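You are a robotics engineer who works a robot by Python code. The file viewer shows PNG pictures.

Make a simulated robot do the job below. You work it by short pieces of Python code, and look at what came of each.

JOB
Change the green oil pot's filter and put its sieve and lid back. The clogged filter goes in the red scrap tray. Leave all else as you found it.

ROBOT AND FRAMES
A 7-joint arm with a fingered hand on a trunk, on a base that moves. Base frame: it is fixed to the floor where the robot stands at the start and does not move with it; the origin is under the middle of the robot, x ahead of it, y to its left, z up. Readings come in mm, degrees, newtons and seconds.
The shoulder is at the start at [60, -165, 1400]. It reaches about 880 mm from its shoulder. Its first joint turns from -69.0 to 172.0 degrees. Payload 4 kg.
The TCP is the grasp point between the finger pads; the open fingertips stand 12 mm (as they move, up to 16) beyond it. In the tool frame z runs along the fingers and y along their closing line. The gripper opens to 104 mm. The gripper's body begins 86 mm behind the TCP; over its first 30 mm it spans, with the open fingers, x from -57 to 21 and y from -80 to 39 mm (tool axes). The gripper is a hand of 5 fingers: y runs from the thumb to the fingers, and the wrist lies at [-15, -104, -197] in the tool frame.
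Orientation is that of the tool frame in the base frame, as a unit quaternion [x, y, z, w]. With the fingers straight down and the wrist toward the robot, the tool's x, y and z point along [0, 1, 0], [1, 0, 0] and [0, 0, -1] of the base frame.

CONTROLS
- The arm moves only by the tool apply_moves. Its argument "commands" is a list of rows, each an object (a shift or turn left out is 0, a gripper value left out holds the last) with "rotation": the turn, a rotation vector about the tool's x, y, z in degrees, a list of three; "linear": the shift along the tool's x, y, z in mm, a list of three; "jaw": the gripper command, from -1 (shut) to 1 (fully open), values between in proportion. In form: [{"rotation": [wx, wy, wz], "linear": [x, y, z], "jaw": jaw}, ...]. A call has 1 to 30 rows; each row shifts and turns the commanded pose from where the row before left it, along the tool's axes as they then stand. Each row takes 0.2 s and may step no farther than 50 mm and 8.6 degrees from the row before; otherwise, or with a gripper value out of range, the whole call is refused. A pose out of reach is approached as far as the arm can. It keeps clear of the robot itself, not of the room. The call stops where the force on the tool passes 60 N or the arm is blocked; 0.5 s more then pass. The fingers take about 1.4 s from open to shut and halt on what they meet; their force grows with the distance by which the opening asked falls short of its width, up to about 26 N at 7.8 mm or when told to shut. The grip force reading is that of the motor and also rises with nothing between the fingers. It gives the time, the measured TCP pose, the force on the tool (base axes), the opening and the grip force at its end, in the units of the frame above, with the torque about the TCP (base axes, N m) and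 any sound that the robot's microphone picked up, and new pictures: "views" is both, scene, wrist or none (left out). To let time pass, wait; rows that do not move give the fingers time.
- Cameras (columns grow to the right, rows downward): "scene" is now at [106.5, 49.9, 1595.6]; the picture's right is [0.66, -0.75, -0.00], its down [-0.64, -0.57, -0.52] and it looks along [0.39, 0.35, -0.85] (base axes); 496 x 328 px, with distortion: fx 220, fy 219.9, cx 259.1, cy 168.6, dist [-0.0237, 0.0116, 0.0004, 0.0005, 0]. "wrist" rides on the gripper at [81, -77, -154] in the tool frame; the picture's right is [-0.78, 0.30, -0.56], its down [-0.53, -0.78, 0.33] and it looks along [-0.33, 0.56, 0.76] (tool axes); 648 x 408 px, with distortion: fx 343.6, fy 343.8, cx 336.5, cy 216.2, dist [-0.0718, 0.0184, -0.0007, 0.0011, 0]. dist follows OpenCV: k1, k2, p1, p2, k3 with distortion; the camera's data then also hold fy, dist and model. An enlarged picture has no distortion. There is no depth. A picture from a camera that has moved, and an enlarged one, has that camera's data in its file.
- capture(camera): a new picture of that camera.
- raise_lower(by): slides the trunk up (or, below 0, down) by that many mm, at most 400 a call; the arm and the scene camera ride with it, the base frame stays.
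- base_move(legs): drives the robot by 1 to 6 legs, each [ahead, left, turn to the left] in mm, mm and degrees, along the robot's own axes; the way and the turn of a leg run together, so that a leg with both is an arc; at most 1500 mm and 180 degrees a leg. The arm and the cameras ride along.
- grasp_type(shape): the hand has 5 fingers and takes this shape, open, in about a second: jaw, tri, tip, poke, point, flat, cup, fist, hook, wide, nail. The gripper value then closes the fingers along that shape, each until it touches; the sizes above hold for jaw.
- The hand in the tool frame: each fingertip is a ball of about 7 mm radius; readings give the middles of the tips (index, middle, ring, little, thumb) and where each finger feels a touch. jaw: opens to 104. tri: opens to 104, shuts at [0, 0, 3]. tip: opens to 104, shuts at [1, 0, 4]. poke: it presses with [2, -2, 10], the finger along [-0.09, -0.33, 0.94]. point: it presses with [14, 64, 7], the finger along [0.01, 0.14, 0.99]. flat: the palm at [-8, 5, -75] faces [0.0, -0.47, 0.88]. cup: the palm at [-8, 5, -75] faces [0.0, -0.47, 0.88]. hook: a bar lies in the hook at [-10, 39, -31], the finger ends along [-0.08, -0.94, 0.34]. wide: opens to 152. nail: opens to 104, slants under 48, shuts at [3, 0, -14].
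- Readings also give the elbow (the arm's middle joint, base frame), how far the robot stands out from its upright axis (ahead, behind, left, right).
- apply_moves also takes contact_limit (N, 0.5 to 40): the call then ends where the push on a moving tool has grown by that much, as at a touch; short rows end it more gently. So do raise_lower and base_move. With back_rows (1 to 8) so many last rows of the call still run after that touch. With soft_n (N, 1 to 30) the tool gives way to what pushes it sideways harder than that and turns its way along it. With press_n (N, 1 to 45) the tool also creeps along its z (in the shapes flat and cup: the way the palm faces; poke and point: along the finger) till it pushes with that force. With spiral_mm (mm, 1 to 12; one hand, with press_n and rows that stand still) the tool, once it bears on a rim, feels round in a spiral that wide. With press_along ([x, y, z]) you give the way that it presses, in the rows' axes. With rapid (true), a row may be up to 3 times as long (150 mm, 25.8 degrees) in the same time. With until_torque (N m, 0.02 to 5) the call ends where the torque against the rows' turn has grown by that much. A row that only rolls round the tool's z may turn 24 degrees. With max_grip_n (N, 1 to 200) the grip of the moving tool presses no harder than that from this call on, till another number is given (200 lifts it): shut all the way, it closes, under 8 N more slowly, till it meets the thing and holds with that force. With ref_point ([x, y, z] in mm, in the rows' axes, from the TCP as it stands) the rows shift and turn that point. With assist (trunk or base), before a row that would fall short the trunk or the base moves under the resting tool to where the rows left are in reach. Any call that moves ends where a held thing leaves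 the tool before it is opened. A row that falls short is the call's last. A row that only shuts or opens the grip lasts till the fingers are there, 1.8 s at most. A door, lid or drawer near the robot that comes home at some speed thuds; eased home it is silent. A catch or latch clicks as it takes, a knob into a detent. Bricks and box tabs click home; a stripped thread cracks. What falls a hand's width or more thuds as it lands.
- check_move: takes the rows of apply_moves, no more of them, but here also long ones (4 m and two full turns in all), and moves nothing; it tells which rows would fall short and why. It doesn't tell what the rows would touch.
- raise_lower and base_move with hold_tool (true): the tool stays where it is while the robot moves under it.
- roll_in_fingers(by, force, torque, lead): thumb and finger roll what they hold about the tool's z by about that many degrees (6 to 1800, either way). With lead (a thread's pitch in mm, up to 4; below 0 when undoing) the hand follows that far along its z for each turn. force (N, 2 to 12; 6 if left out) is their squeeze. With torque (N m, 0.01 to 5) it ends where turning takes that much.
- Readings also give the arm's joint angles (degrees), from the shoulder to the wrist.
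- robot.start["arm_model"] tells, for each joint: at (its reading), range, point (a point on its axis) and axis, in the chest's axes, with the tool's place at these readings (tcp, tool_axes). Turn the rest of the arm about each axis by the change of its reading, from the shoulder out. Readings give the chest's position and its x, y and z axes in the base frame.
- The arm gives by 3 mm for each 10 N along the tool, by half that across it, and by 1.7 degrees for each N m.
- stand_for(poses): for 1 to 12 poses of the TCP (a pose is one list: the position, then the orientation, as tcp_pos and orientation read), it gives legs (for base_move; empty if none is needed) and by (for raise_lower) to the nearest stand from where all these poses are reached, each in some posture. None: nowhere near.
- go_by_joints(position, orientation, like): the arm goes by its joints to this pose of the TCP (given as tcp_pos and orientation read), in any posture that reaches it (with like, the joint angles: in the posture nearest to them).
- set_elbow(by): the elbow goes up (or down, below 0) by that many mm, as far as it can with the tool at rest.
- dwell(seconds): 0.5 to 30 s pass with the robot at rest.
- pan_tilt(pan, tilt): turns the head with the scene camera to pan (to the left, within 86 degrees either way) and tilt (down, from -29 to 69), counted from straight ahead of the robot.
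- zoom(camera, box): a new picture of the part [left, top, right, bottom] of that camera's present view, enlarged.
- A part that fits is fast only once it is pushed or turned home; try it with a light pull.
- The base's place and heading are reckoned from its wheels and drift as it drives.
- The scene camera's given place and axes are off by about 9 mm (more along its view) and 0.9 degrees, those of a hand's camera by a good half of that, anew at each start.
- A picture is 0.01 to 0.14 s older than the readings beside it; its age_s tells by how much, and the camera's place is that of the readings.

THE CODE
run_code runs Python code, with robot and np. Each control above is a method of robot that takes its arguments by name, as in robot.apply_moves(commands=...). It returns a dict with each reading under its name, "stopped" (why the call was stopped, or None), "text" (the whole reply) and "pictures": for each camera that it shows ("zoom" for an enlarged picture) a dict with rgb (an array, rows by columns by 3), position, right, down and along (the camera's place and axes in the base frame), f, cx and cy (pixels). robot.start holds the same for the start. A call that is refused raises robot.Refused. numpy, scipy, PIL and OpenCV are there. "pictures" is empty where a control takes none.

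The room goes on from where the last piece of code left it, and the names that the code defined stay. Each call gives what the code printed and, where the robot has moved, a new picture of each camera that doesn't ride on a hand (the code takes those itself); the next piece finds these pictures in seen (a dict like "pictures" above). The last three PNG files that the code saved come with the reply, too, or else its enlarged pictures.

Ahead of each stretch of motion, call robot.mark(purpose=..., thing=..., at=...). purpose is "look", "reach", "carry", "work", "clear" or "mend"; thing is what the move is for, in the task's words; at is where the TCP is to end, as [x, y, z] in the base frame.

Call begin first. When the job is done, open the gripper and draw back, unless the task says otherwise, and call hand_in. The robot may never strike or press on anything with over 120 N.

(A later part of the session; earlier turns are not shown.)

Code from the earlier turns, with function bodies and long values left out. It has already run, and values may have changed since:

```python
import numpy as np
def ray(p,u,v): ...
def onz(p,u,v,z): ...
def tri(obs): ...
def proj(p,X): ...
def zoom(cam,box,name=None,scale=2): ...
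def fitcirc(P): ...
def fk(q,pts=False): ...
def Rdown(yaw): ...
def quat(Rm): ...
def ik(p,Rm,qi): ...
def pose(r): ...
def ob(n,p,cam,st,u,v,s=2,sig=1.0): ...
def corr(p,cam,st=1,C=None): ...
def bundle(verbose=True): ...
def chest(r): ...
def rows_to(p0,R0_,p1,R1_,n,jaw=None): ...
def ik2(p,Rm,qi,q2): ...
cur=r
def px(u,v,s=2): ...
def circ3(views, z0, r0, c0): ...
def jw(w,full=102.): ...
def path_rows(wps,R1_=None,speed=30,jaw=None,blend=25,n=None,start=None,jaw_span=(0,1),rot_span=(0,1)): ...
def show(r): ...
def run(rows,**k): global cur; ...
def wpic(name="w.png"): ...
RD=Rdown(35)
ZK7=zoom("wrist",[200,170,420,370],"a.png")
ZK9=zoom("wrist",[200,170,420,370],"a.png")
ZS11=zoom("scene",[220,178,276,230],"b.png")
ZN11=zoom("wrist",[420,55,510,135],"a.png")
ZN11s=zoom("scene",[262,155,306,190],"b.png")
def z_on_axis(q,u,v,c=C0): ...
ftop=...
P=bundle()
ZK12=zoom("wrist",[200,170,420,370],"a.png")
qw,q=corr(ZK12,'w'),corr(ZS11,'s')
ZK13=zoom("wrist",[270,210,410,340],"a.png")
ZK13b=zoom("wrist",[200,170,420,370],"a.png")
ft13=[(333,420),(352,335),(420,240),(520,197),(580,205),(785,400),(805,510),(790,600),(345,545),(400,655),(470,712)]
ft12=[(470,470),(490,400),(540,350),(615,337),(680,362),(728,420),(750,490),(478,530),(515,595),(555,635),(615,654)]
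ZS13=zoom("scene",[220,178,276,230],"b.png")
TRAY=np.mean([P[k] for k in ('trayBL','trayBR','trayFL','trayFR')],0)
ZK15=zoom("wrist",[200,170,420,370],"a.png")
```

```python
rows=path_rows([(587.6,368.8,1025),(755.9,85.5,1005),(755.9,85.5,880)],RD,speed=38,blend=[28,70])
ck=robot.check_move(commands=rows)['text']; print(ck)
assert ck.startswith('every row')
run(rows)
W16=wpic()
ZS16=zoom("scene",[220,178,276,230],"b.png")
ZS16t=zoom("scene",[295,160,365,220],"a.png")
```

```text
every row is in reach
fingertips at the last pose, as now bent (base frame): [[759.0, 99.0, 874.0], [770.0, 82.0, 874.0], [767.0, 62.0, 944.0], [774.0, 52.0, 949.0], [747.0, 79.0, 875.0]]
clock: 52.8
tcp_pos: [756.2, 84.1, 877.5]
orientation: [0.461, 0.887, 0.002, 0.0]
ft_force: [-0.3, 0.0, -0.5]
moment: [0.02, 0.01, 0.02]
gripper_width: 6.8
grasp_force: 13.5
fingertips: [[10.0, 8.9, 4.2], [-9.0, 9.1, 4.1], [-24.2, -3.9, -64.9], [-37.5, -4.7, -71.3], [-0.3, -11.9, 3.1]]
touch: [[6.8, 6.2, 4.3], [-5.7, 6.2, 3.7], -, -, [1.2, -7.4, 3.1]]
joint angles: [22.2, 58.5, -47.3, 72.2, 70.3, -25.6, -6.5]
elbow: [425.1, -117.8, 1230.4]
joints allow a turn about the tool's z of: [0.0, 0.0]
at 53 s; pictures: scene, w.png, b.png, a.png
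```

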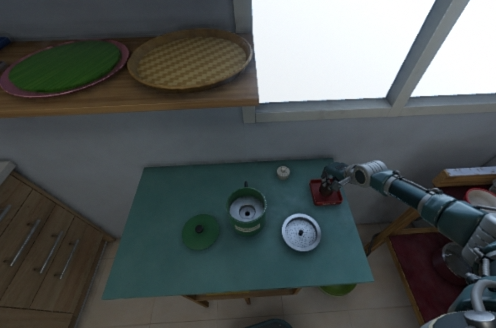

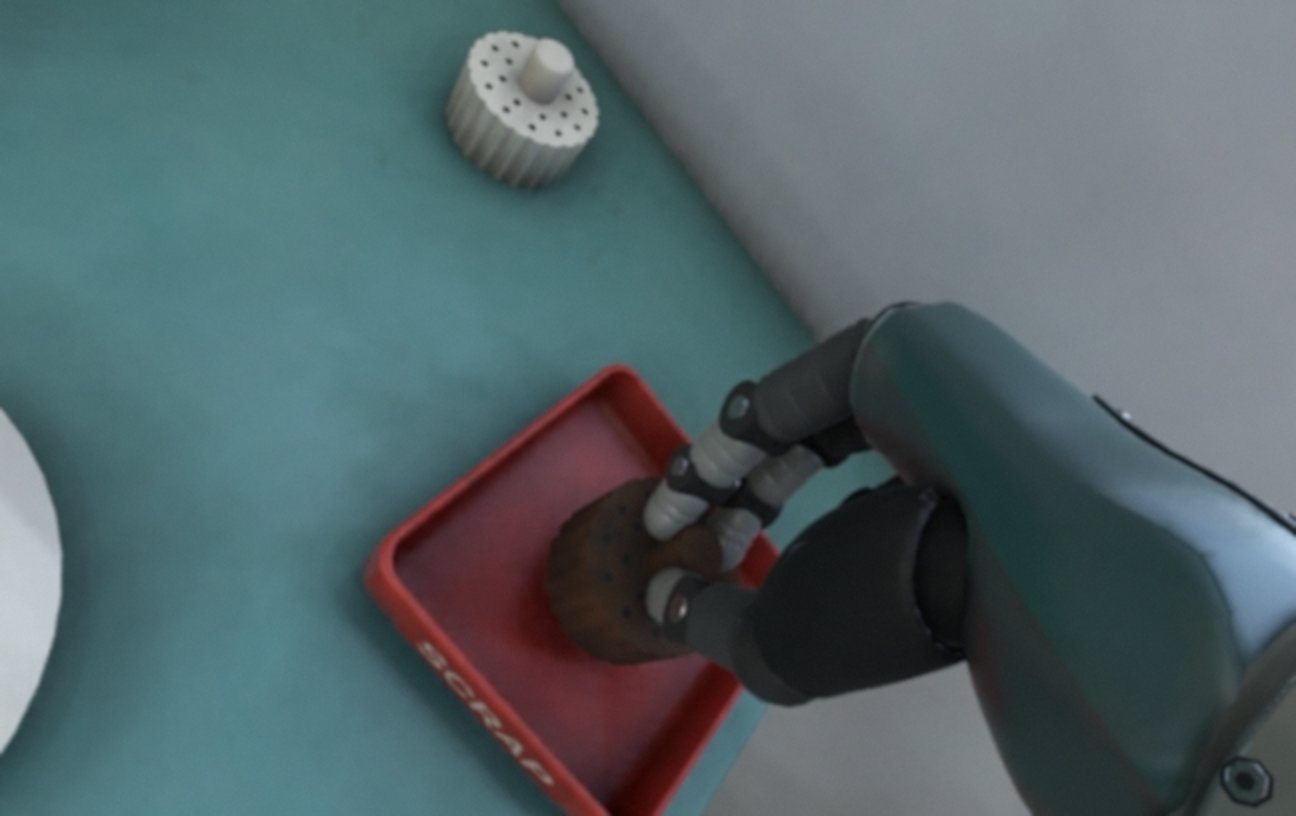

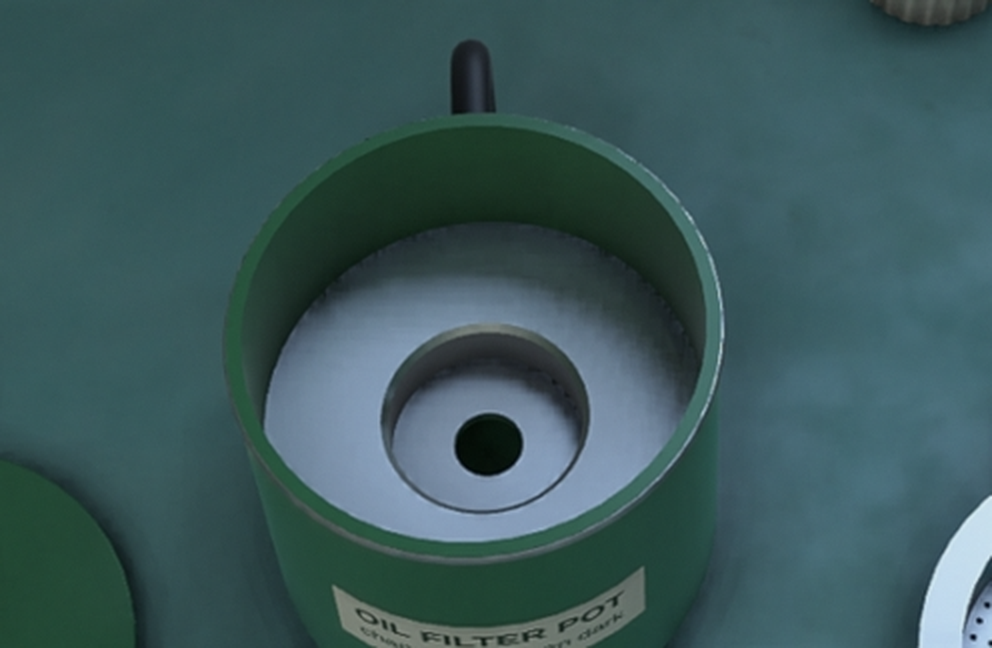

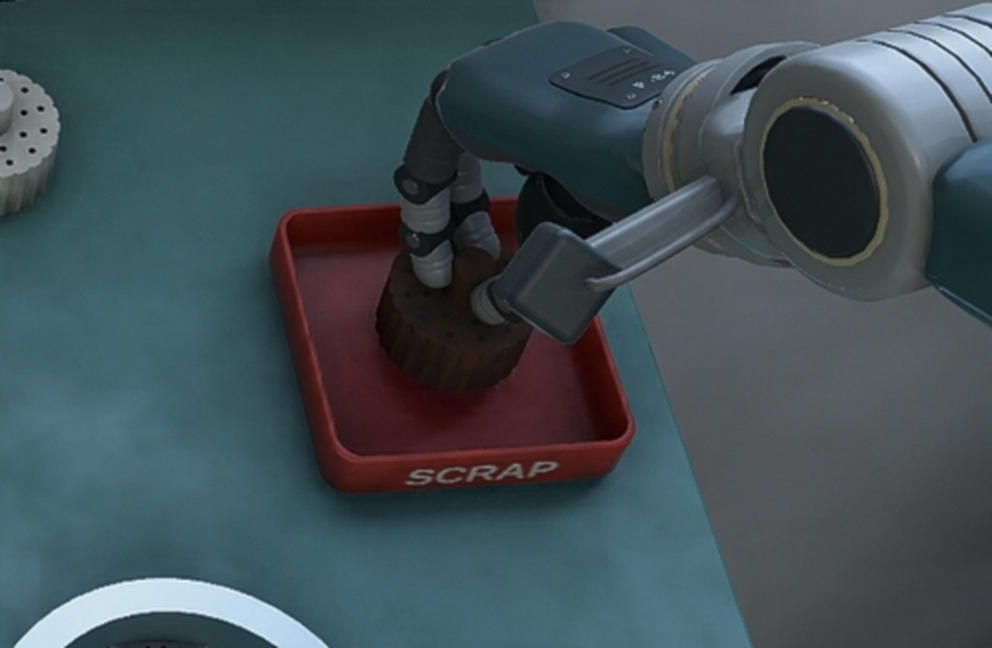

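```python
ZN16=zoom("wrist",[205,5,315,105],"a.png")
run([{'linear':[0,0,d]} for d in (4,4,3,3,3,3,3)],contact_limit=2.5)
qn=corr(ZN16,'w')
```

```text
clock: 54.4
tcp_pos: [757.8, 86.9, 864.6]
orientation: [0.461, 0.887, 0.003, 0.0]
ft_force: [1.2, 0.6, 1.2]
moment: [-0.03, 0.05, 0.0]
gripper_width: 7.5
grasp_force: 14.3
fingertips: [[8.9, 9.8, 3.5], [-10.4, 8.9, 3.6], [-24.2, -3.9, -64.9], [-37.5, -4.7, -71.3], [-0.3, -11.9, 3.1]]
touch: [[5.8, 6.8, 5.0], [-6.7, 5.4, 6.0], -, -, [0.8, -7.4, 3.0]]
joint angles: [22.3, 56.9, -47.6, 69.7, 71.5, -24.7, -8.9]
elbow: [428.0, -110.0, 1222.1]
joints allow a turn about the tool's z of: [0.0, 0.0]
stopped in row 6: the force on the tool changed by as much as was asked; the commanded pose now lies on the row's line, as far along as the tool got
at 54 s; pictures: scene, a.png
```

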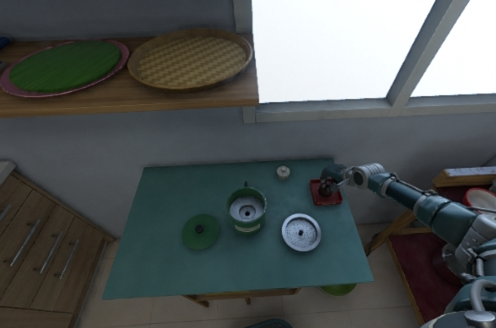

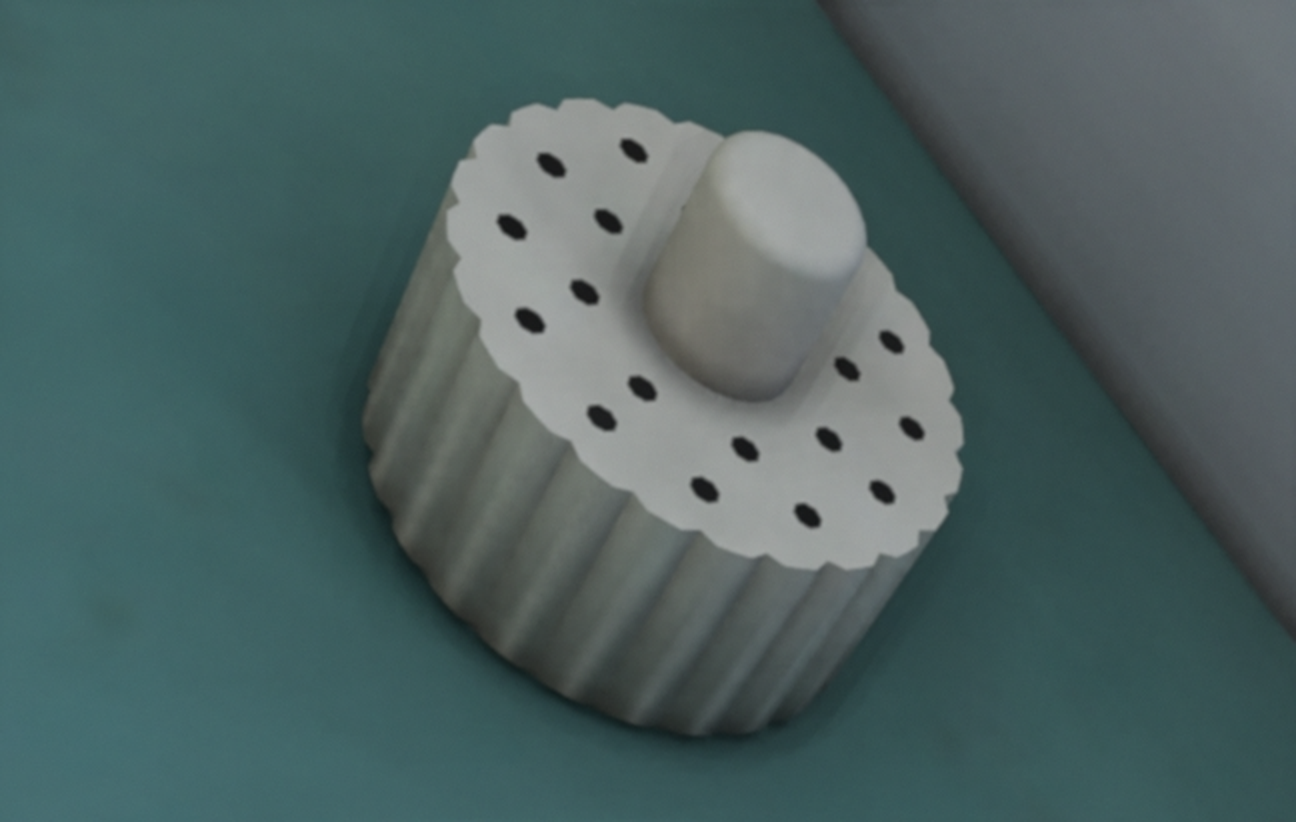

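```python
NF,res=tri([(qn,*px(787,200)),(corr(ZN11,'w'),*px(886,256)),(corr(ZN11s,'s'),*px(490,250))]);print(NF,res)
robot.mark(purpose="clear",thing="clogged filter",at=[757,86,905])
run([{'jaw':jw(32)}])
robot.mark(purpose="reach",thing="new filter",at=[float(NF[0]),float(NF[1]),861.5])
rows=path_rows([(757.5,86.5,922),(NF[0],NF[1],922),(NF[0],NF[1],888)],RD,speed=32,blend=[30,28])
ck=robot.check_move(commands=rows)['text']; print(ck)
assert ck.startswith('every row')
run(rows)
ZK17=zoom("wrist",[250,200,410,350],"a.png")
ZS17=zoom("scene",[255,140,345,215],"b.png")
```

```text
[816.2 263.2 865.9] [1.4, 0.4, 1.2]
clock: 56.1
tcp_pos: [757.7, 86.6, 864.3]
orientation: [0.461, 0.887, 0.002, 0.0]
ft_force: [-0.1, -0.3, -0.1]
mean force: [0.17, 0.05, 0.39]
moment: [0.0, 0.01, -0.02]
gripper_width: 32.2
grasp_force: 0.0
fingertips: [[9.1, 22.7, 4.5], [-8.9, 22.9, 3.9], [-24.7, -7.8, -56.6], [-36.0, -9.7, -62.4], [0.0, -24.2, 2.4]]
joint angles: [22.3, 56.9, -47.6, 69.7, 71.5, -24.7, -8.9]
elbow: [428.0, -110.0, 1222.1]
joints allow a turn about the tool's z of: [0.0, 0.0]
every row is in reach
fingertips at the last pose, as now bent (base frame): [[829.0, 283.0, 884.0], [839.0, 268.0, 884.0], [823.0, 237.0, 944.0], [829.0, 228.0, 950.0], [796.0, 248.0, 885.0]]
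clock: 59.0
tcp_pos: [815.8, 262.0, 888.7]
orientation: [0.462, 0.887, 0.001, -0.002]
ft_force: [0.3, 0.3, 0.4]
moment: [-0.02, -0.01, -0.03]
gripper_width: 32.4
grasp_force: 0.1
fingertips: [[9.1, 22.7, 4.5], [-8.8, 24.3, 4.2], [-25.0, -7.0, -55.0], [-36.0, -9.7, -62.4], [0.0, -24.2, 2.4]]
joint angles: [39.5, 34.9, -48.9, 56.8, 51.0, -37.0, 3.5]
elbow: [481.1, 22.3, 1191.8]
joints allow a turn about the tool's z of: [100.0, -40.0]
at 59 s; pictures: scene, a.png, b.png
```

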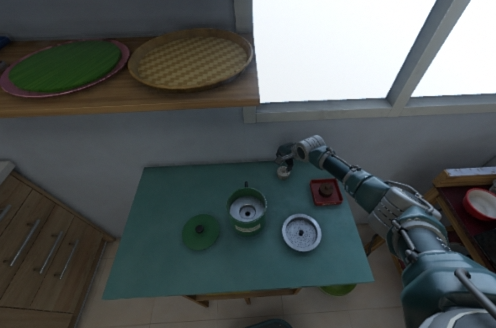

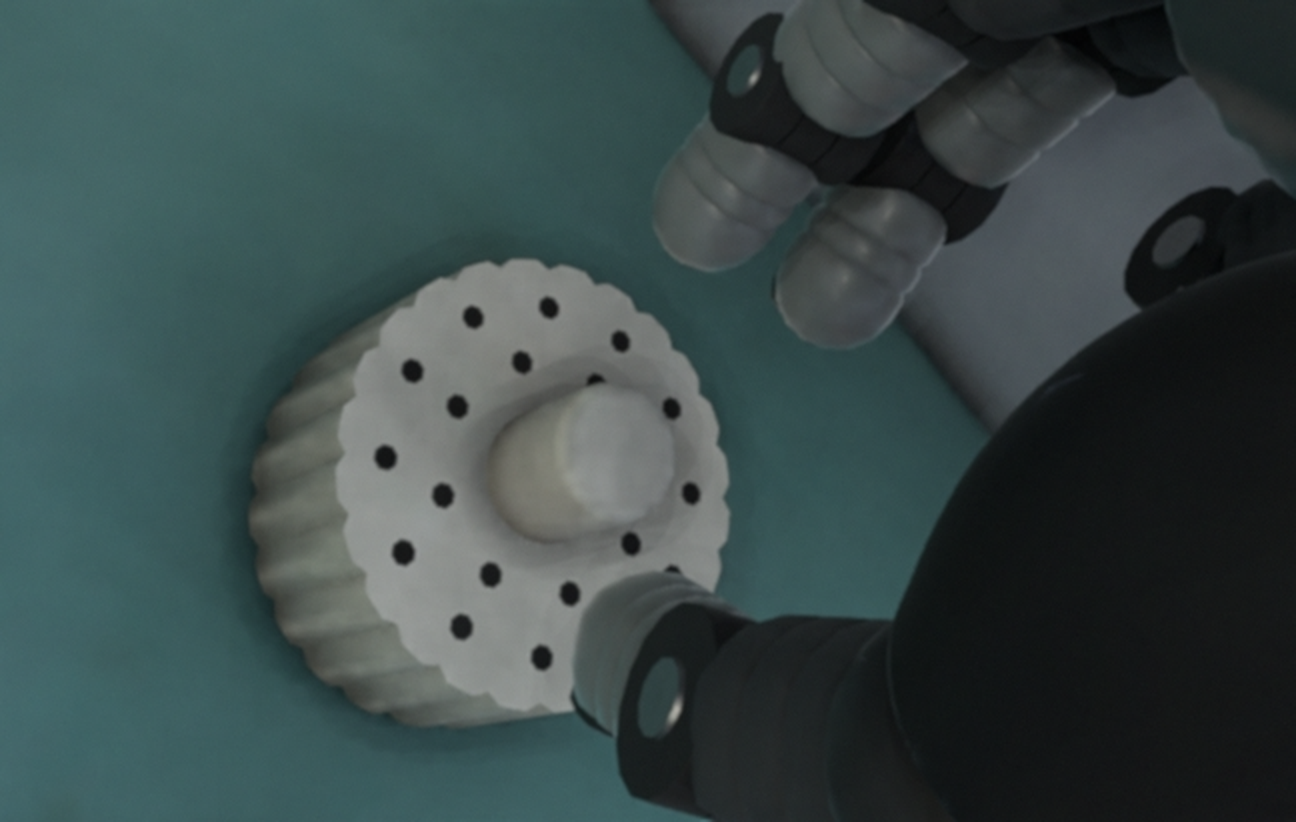

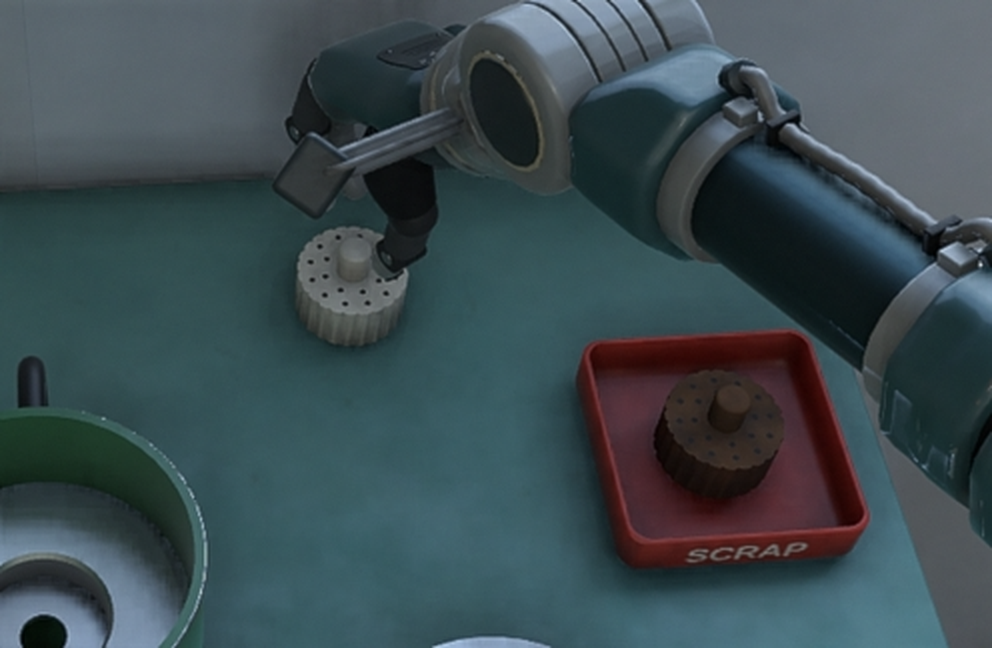

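```python
q17=corr(ZK17,'w'); p_,R_=pose(cur)
f17=[(336,470),(355,380),(415,295),(520,259),(610,287),(675,350),(718,425),(731,510),(720,570),(365,575),(405,645),(470,692),(530,711)]
for zz in (846,848,850): print(zz,fitcirc([onz(q17,*px(u,v),zz) for u,v in f17]),onz(q17,*px(618,452),zz+17.5))
s17=onz(q17,*px(618,452),865.5)
run(path_rows([(s17[0],s17[1],862)],RD,speed=9,jaw=(jw(32),jw(27))))
ZK18=zoom("wrist",[200,170,420,370],"a.png")
```

```text
846 (array([817.5, 263.6]), np.float64(27.1), 0.27) [817.  263.5 863.5]
848 (array([816.3, 263.8]), np.float64(26.8), 0.27) [815.8 263.8 865.5]
850 (array([815.1, 264. ]), np.float64(26.5), 0.27) [814.5 264.  867.5]
clock: 60.4
tcp_pos: [814.8, 264.4, 861.6]
orientation: [0.461, 0.887, -0.003, 0.001]
ft_force: [0.2, 0.3, -0.3]
moment: [0.02, -0.04, 0.0]
gripper_width: 28.1
grasp_force: 0.0
fingertips: [[9.5, 20.9, 3.0], [-8.6, 20.5, 3.8], [-25.0, -7.0, -55.0], [-36.0, -9.7, -62.4], [-0.6, -21.2, 3.4]]
joint angles: [39.6, 31.7, -49.3, 50.6, 51.9, -33.7, 0.2]
elbow: [480.9, 36.2, 1180.7]
joints allow a turn about the tool's z of: [90.0, 0.0]
at 60 s; pictures: scene, a.png
```

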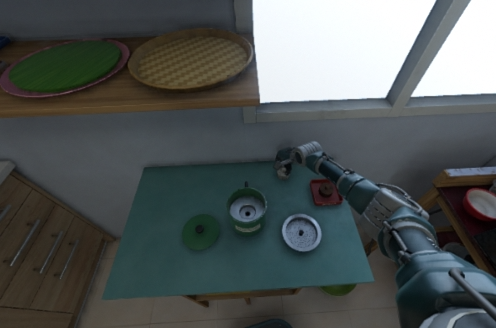

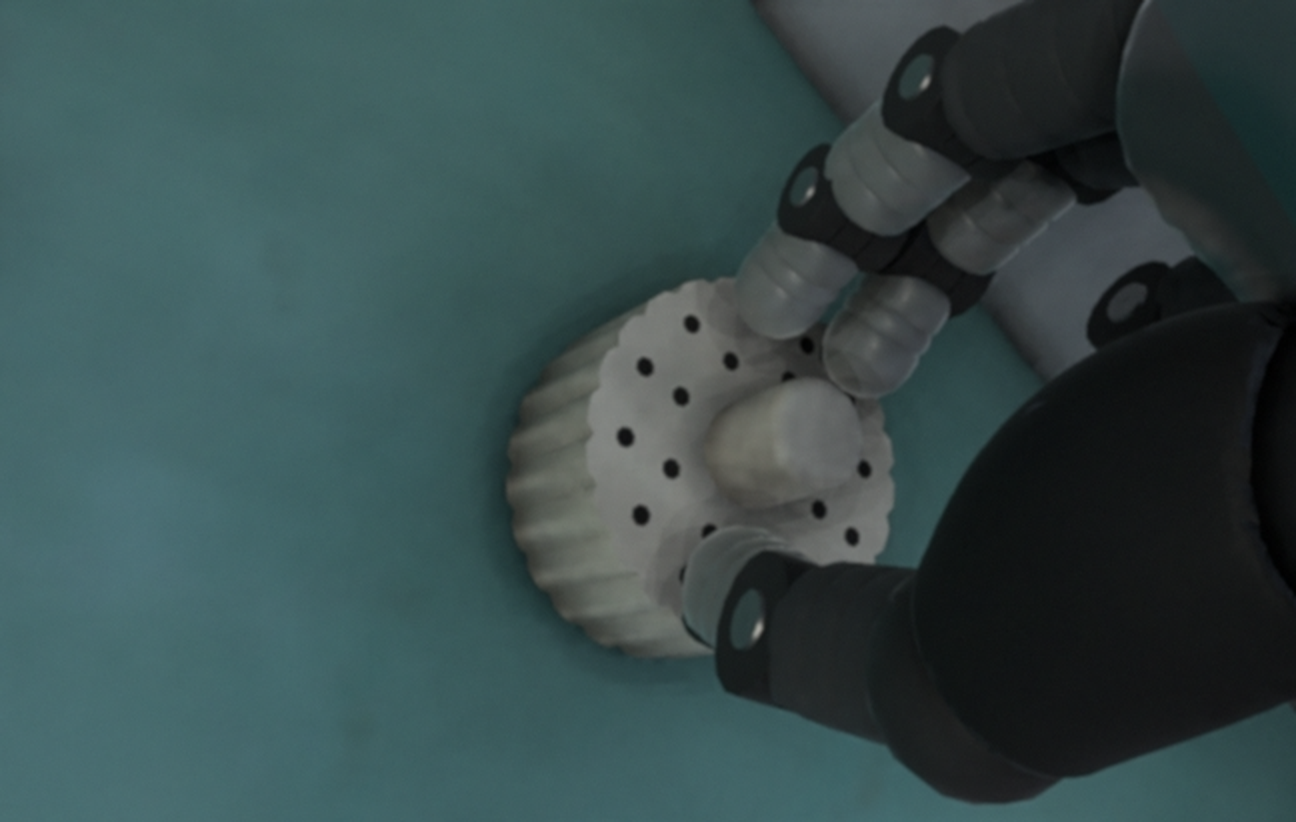

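```python
run([{'jaw':-1},{'jaw':-1}],max_grip_n=14)
ZK19=zoom("wrist",[200,170,420,370],"a.png")
NFGRIP=pose(cur)
assert 4<cur['gripper_width']<11
robot.mark(purpose="carry",thing="new filter",at=[587.6,368.6,913])
p_,_=pose(cur)
rows=path_rows([(p_[0],p_[1],1020),(587.6,368.6,1020),(587.6,368.6,948)],RD,speed=34,blend=[85,30])
ck=robot.check_move(commands=rows)['text']; print(ck)
assert ck.startswith('every row')
run(rows)
ZK20=zoom("wrist",[200,170,420,370],"b.png")
ZS20=zoom("scene",[220,178,276,230],"c.png")
```

```text
clock: 62.0
tcp_pos: [816.4, 264.0, 862.3]
orientation: [0.461, 0.887, -0.002, 0.001]
ft_force: [0.4, -0.5, -0.1]
mean force: [0.01, 0.08, 0.23]
moment: [0.01, -0.05, -0.01]
gripper_width: 10.3
grasp_force: 14.2
fingertips: [[8.2, 10.5, 3.8], [-10.6, 11.8, 2.4], [-25.0, -6.4, -60.3], [-35.7, -7.4, -66.4], [-0.4, -11.3, 1.2]]
touch: [[5.3, 6.8, 4.0], [-6.6, 7.7, 2.7], -, -, [0.6, -5.5, 2.0]]
joint angles: [39.6, 31.7, -49.3, 50.5, 51.9, -33.6, 0.2]
elbow: [480.9, 36.2, 1180.7]
joints allow a turn about the tool's z of: [90.0, 0.0]
every row is in reach
fingertips at the last pose, as now bent (base frame): [[590.0, 381.0, 942.0], [602.0, 368.0, 943.0], [595.0, 344.0, 1007.0], [602.0, 335.0, 1013.0], [578.0, 363.0, 944.0]]
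clock: 66.4
tcp_pos: [586.2, 369.8, 948.3]
orientation: [0.462, 0.887, -0.002, 0.001]
ft_force: [-0.5, 0.0, -0.7]
moment: [0.0, 0.03, 0.0]
gripper_width: 10.3
grasp_force: 14.1
fingertips: [[8.2, 10.5, 3.8], [-9.1, 12.4, 3.1], [-26.0, -3.9, -64.6], [-36.5, -4.7, -69.9], [-0.4, -11.3, 1.2]]
touch: [[5.2, 7.1, 4.4], [-5.9, 8.7, 2.4], -, -, [-0.3, -5.6, 2.0]]
joint angles: [26.4, 36.8, -56.2, 107.4, 14.3, -66.1, 50.0]
elbow: [436.8, -12.9, 1153.3]
joints allow a turn about the tool's z of: [100.0, -210.0]
at 66 s; pictures: scene, a.png, b.png, c.png
```

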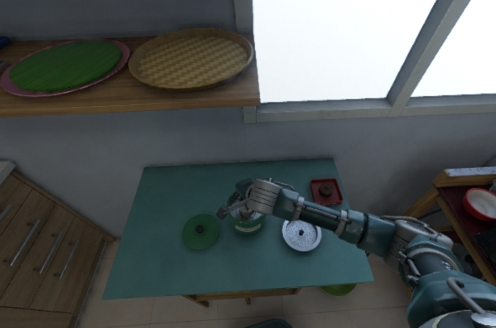

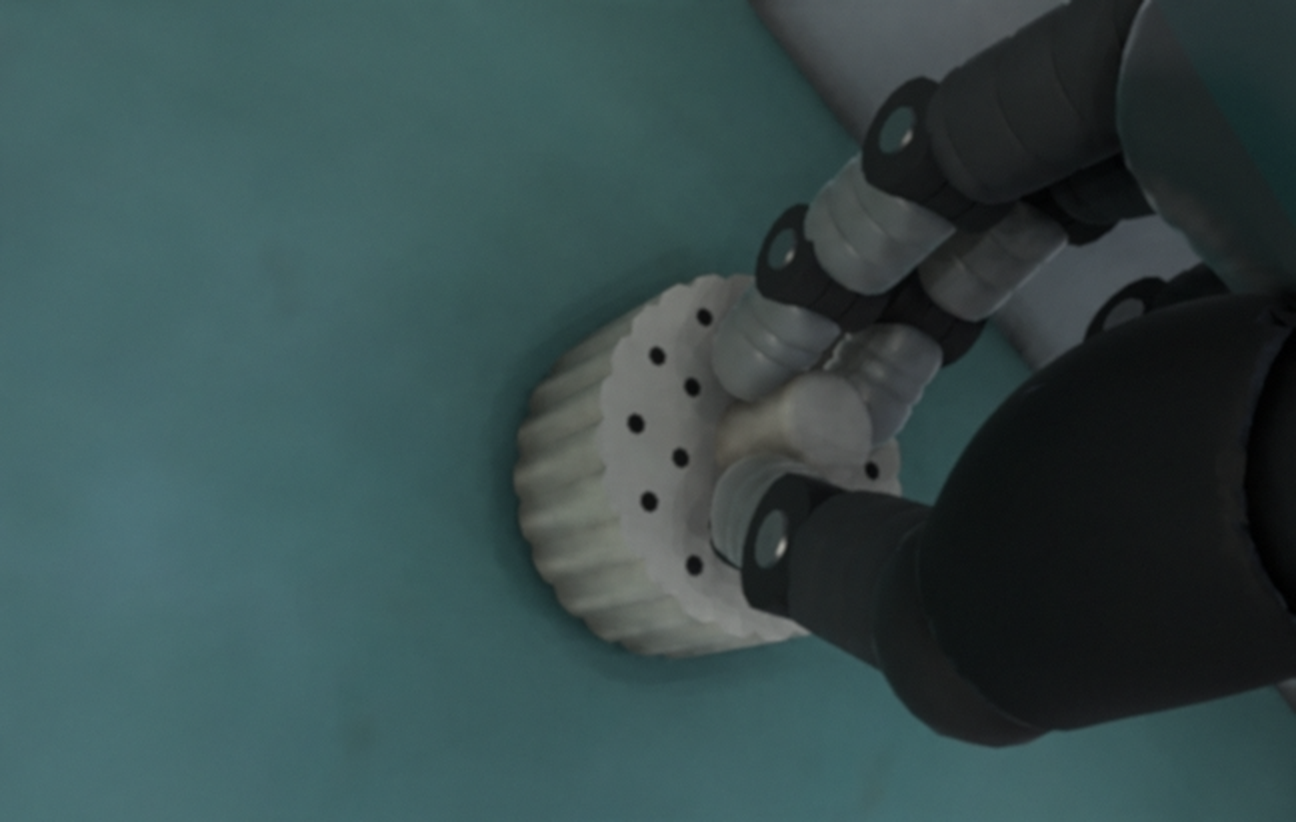

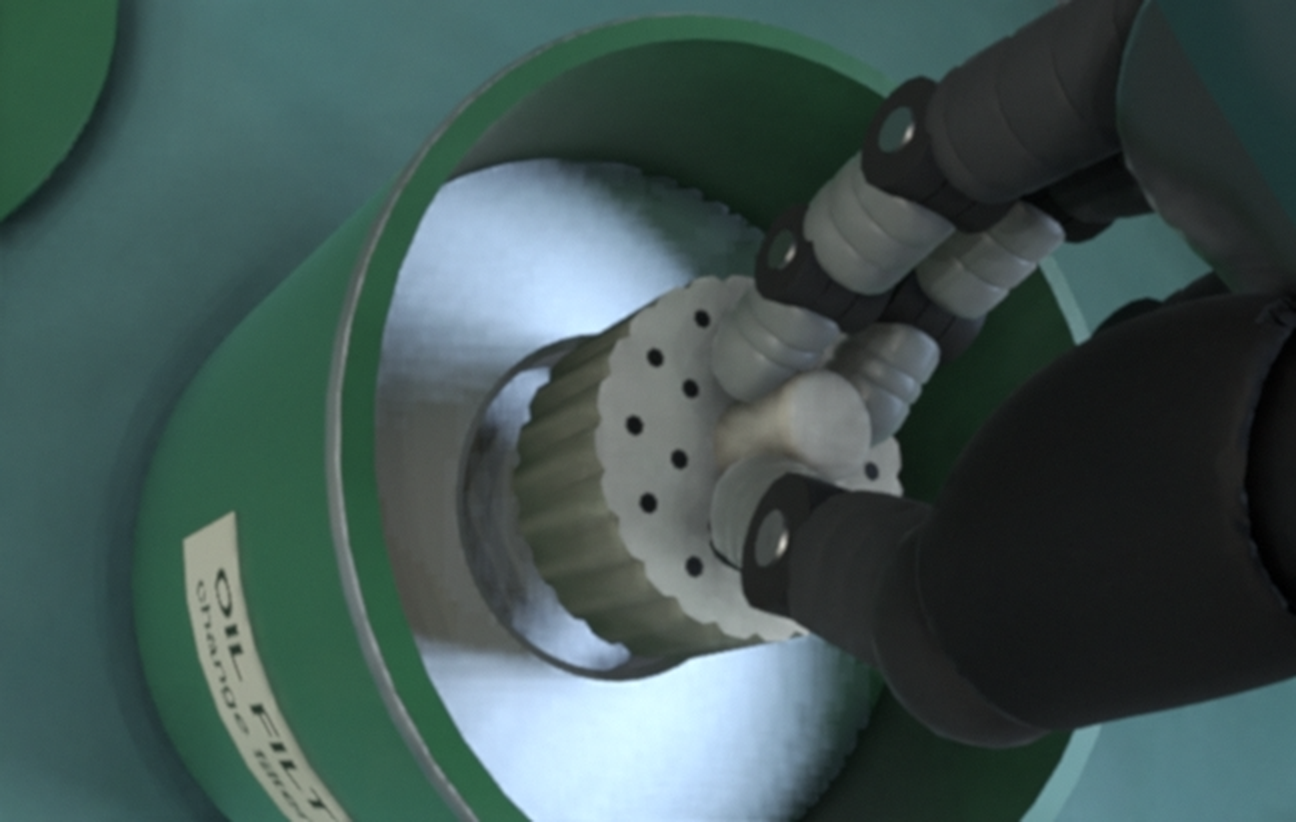

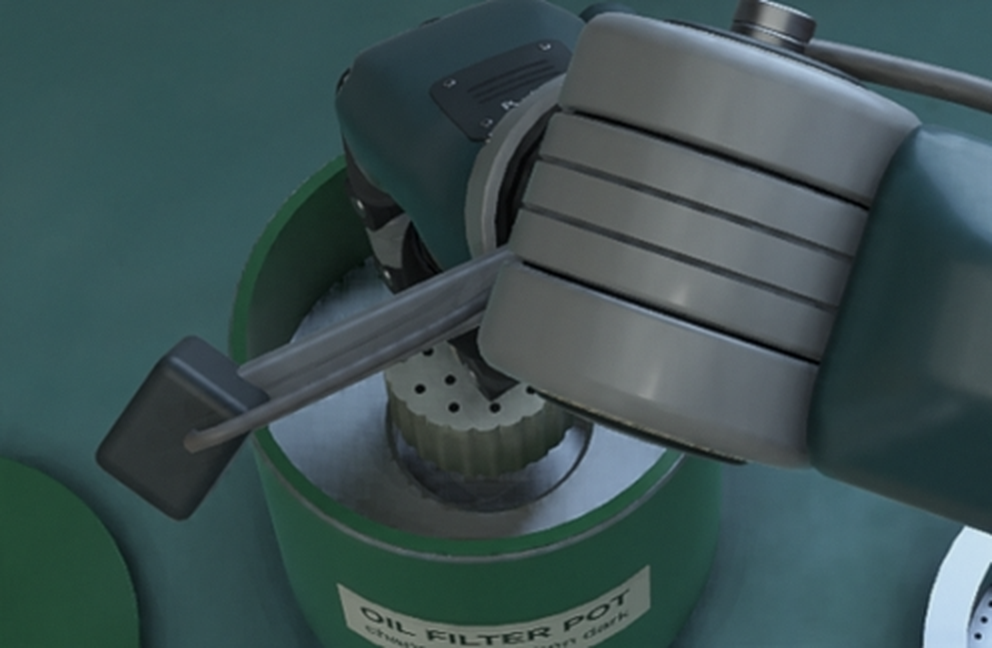

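```python
q20=corr(ZK20,'w'); p20,R20=pose(cur)
h20=[(456,500),(466,440),(495,385),(540,348),(585,335),(467,565),(500,620),(555,663),(620,681),(670,671)]
b20=[(511,480),(521,430),(545,388),(518,535),(545,585),(580,622),(620,645)]
t20=[(595,435),(607,370),(645,305),(715,276),(606,510),(640,570),(690,617),(750,639),(901,480)]
for zz in (886,888,890,892): print('hole',zz,fitcirc([onz(q20,*px(u,v),zz) for u,v in h20]))
for zz in (932,934,936): print('face',zz,fitcirc([onz(q20,*px(u,v),zz) for u,v in t20]))
for zz in (903,905,907): print('bot',zz,fitcirc([onz(q20,*px(u,v),zz) for u,v in b20]))
print('stem',onz(q20,*px(828,422),951.5))
print('label',onz(q20,*px(234,512),899.2))
q15=corr(ZK15,'w')
h15=[(470,490),(480,425),(510,368),(555,333),(600,321),(483,560),(515,615),(570,661),(635,681),(690,668)]
t15=[(584,430),(600,360),(640,303),(705,277),(598,510),(635,575),(685,620),(745,641),(890,480)]
for zz in (886,888,890,892): print('old hole',zz,fitcirc([onz(q15,*px(u,v),zz) for u,v in h15]))
for zz in (923,925,927): print('old face',zz,fitcirc([onz(q15,*px(u,v),zz) for u,v in t15]))
print('label',onz(q15,*px(234,502),899.2))
```

```text
hole 886 (array([592.3, 368.8]), np.float64(29.9), 0.18)
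hole 888 (array([591.2, 369.1]), np.float64(29.7), 0.18)
hole 890 (array([590.1, 369.3]), np.float64(29.4), 0.18)
hole 892 (array([589. , 369.6]), np.float64(29.1), 0.18)
face 932 (array([591.5, 369.7]), np.float64(27.3), 0.17)
face 934 (array([590.1, 370. ]), np.float64(26.9), 0.16)
face 936 (array([588.7, 370.3]), np.float64(26.6), 0.16)
bot 903 (array([589.1, 369.4]), np.float64(24.8), 0.2)
bot 905 (array([588. , 369.6]), np.float64(24.5), 0.19)
bot 907 (array([586.8, 369.9]), np.float64(24.3), 0.19)
stem [590.5 370.4 951.5]
label [530.3 397.6 899.2]
old hole 886 (array([591.6, 368.6]), np.float64(29.9), 0.17)
old hole 888 (array([590.4, 368.8]), np.float64(29.6), 0.17)
old hole 890 (array([589.3, 369.1]), np.float64(29.3), 0.16)
old hole 892 (array([588.1, 369.3]), np.float64(29.0), 0.16)
old face 923 (array([589.8, 369.7]), np.float64(26.7), 0.14)
old face 925 (array([588.4, 370. ]), np.float64(26.4), 0.14)
old face 927 (array([587. , 370.3]), np.float64(26.1), 0.14)
label [529.  397.5 899.2]
at 66 s; pictures: none, as the robot has not moved
```

```python
d=R20.T@np.array([-0.3,-0.5,0])
rows=[{'linear':[float(d[0]),float(d[1]),5]}]+[{'linear':[0,0,x]} for x in (5,4,4,4,4,4,3,3,3,3)]
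run(rows,contact_limit=4)
ZK21=zoom("wrist",[200,170,420,370],"b.png")
```

```text
clock: 69.1
tcp_pos: [586.7, 369.2, 913.0]
orientation: [0.462, 0.887, -0.002, 0.001]
ft_force: [0.7, 1.0, 0.3]
moment: [0.05, -0.04, -0.04]
gripper_width: 10.5
grasp_force: 14.0
fingertips: [[8.3, 10.5, 3.5], [-9.1, 12.4, 3.1], [-26.0, -3.9, -64.6], [-36.5, -4.7, -69.9], [-0.4, -11.3, 1.2]]
touch: [[4.9, 6.6, 4.7], [-6.1, 7.8, 5.1], -, -, [0.3, -5.4, 2.2]]
joint angles: [24.2, 35.5, -56.7, 102.5, 11.6, -61.1, 50.2]
elbow: [424.6, -9.1, 1142.2]
joints allow a turn about the tool's z of: [110.0, -210.0]
stopped in row 11: the force on the tool changed by as much as was asked; the commanded pose now lies on the row's line, as far along as the tool got
at 69 s; pictures: scene, b.png
```

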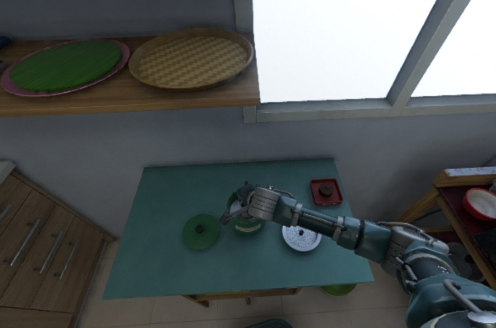

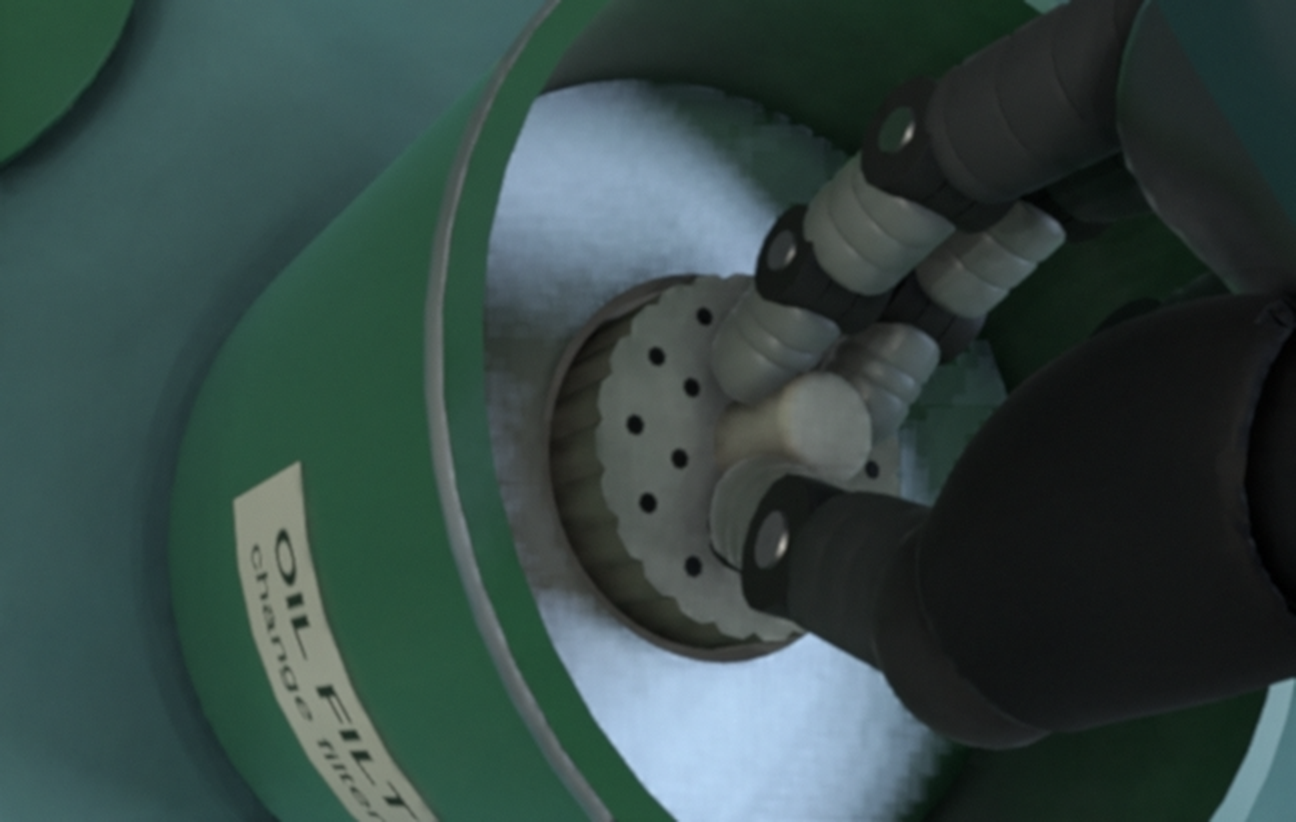

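```python
robot.mark(purpose="work",thing="new filter",at=[586.7,369.2,912])
run([{},{},{}],press_n=7)
ZK22=zoom("wrist",[200,170,420,370],"b.png")
```

```text
clock: 70.0
tcp_pos: [586.4, 369.4, 912.8]
orientation: [0.46, 0.888, 0.001, 0.001]
ft_force: [-1.3, -0.1, 6.3]
mean force: [-0.69, -0.1, 4.37]
moment: [0.01, -0.04, -0.03]
gripper_width: 10.5
grasp_force: 14.4
fingertips: [[8.3, 10.5, 3.5], [-9.1, 12.4, 3.1], [-26.0, -3.9, -64.6], [-36.5, -4.7, -69.9], [-0.4, -11.3, 1.2]]
touch: [[4.3, 7.5, 3.5], [-6.4, 7.6, 5.7], -, -, [-0.1, -6.3, 1.2]]
joint angles: [24.1, 35.4, -56.7, 102.2, 11.4, -60.7, 50.1]
elbow: [422.7, -8.8, 1141.1]
joints allow a turn about the tool's z of: [110.0, -210.0]
at 70 s; pictures: scene, b.png
```

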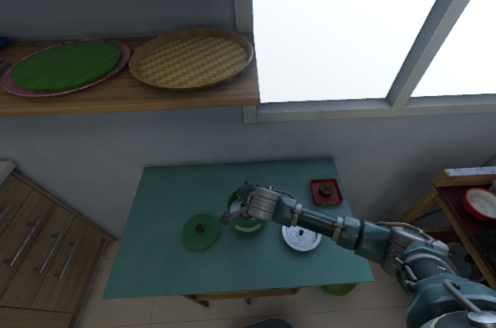

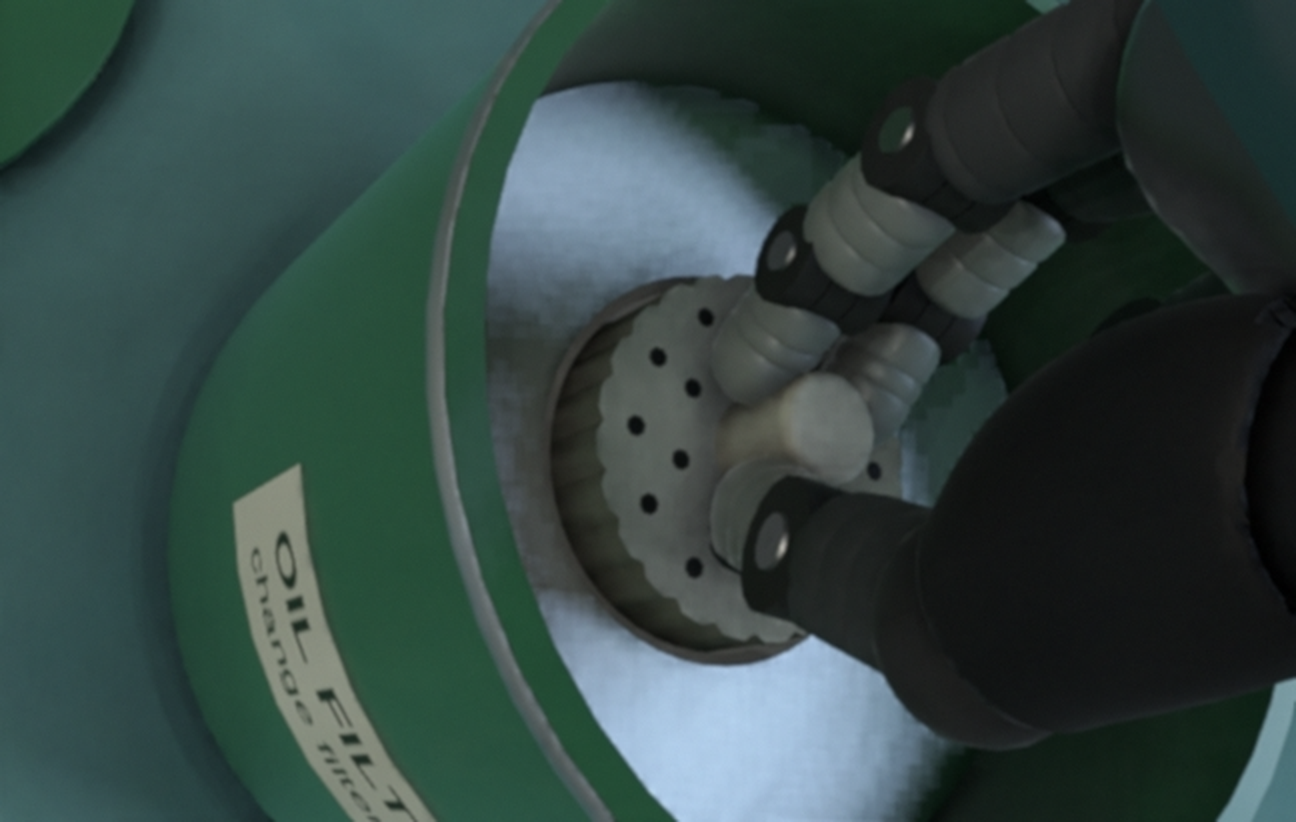

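```python
robot.mark(purpose="clear",thing="new filter",at=[586.5,369.3,980])
run([{'linear':[0,0,-1.8]},{'jaw':jw(32)}])
robot.mark(purpose="reach",thing="sieve",at=[565.5,174,839])
rows=path_rows([(587,369,1000),(565.5,174,1000),(565.5,174,866)],RD,speed=36,blend=[35,55])
run(rows)
ZK23=zoom("wrist",[200,170,420,370],"a.png")
ZS23=zoom("scene",[220,178,276,230],"b.png")
```

```text
clock: 71.6
tcp_pos: [587.4, 368.5, 911.8]
orientation: [0.461, 0.887, -0.002, 0.001]
ft_force: [-0.5, -0.5, 2.4]
moment: [0.04, -0.08, -0.03]
gripper_width: 36.5
grasp_force: 0.0
fingertips: [[8.3, 25.3, 3.7], [-8.8, 23.5, 3.5], [-24.7, -7.7, -56.7], [-36.5, -8.2, -62.4], [0.4, -24.4, 3.1]]
touch: [[5.5, 27.4, 11.4], [-13.3, 21.5, 10.2], -, -, -]
joint angles: [24.0, 35.3, -56.7, 102.3, 11.3, -60.9, 50.2]
elbow: [422.7, -8.8, 1141.1]
joints allow a turn about the tool's z of: [110.0, -210.0]
clock: 75.2
tcp_pos: [564.6, 175.7, 865.0]
orientation: [0.461, 0.887, 0.001, -0.002]
ft_force: [-0.1, -0.3, -1.1]
moment: [0.01, 0.0, -0.01]
gripper_width: 32.2
grasp_force: 0.0
fingertips: [[8.4, 23.2, 3.7], [-9.0, 23.1, 3.9], [-25.3, -7.2, -55.5], [-37.1, -7.4, -61.5], [0.4, -24.4, 3.1]]
joint angles: [2.4, 60.6, -49.3, 107.4, 7.7, -35.7, 57.4]
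elbow: [373.4, -150.4, 1222.4]
joints allow a turn about the tool's z of: [160.0, -30.0]
at 75 s; pictures: scene, a.png, b.png
```

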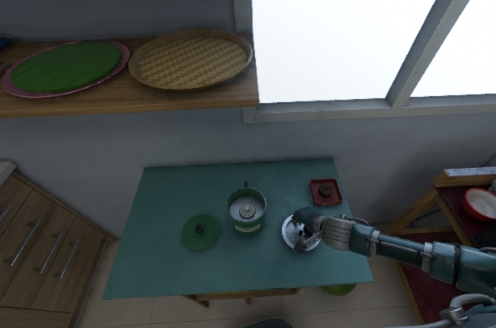

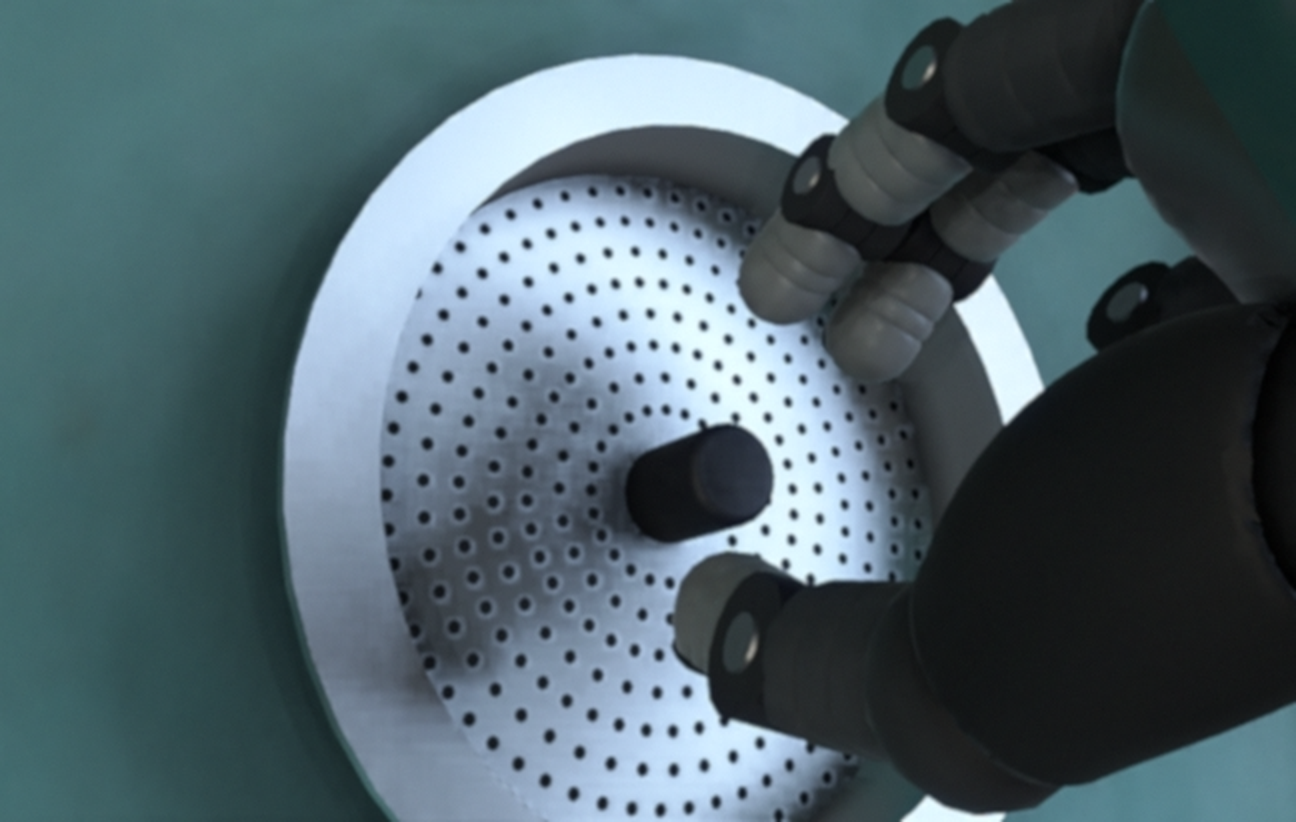

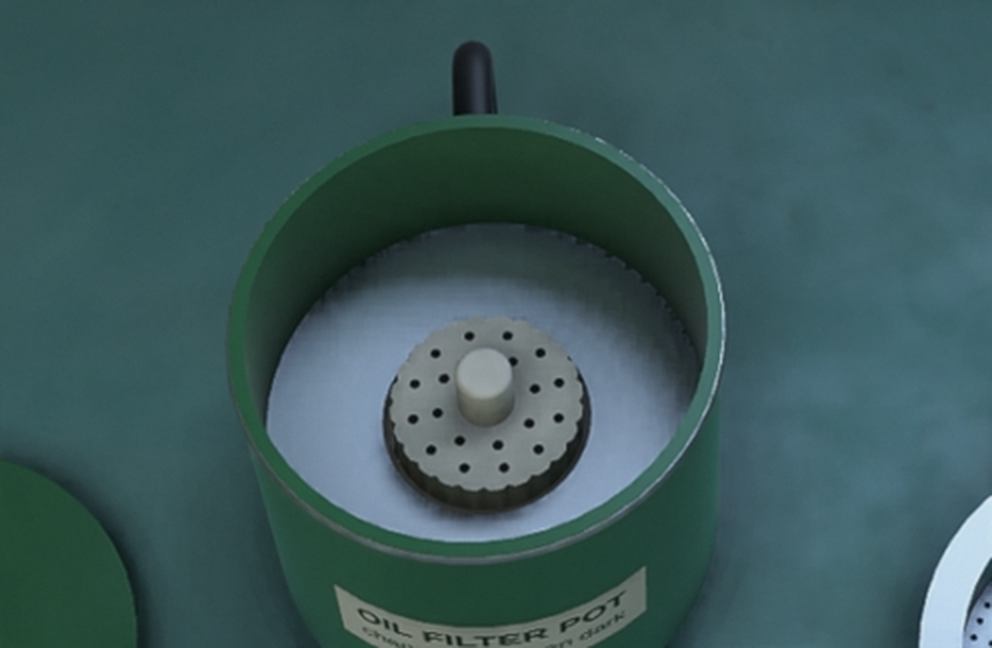

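```python
q23=corr(ZK23,'w')
s23=onz(q23,*px(735,472),843.5); print(s23)
run(path_rows([(565.6,174.0,839.3)],RD,speed=9,jaw=(jw(32),jw(26))))
ZK24=zoom("wrist",[200,170,420,370],"a.png")
print(cur['tcp_pos'])
```

```text
[567.1 171.8 843.5]
clock: 76.5
tcp_pos: [566.5, 174.3, 839.8]
orientation: [0.461, 0.887, 0.0, 0.002]
ft_force: [0.7, 0.2, 0.1]
moment: [0.02, -0.01, 0.0]
gripper_width: 28.8
grasp_force: 0.1
fingertips: [[8.7, 19.1, 4.7], [-7.9, 20.4, 4.0], [-24.6, -6.5, -54.9], [-36.2, -8.5, -61.6], [0.3, -20.7, 1.7]]
joint angles: [1.8, 57.3, -49.3, 102.4, 5.1, -33.3, 57.0]
elbow: [369.9, -140.1, 1206.1]
joints allow a turn about the tool's z of: [240.0, -30.0]
[566.5, 174.3, 839.8]
at 77 s; pictures: scene, a.png
```

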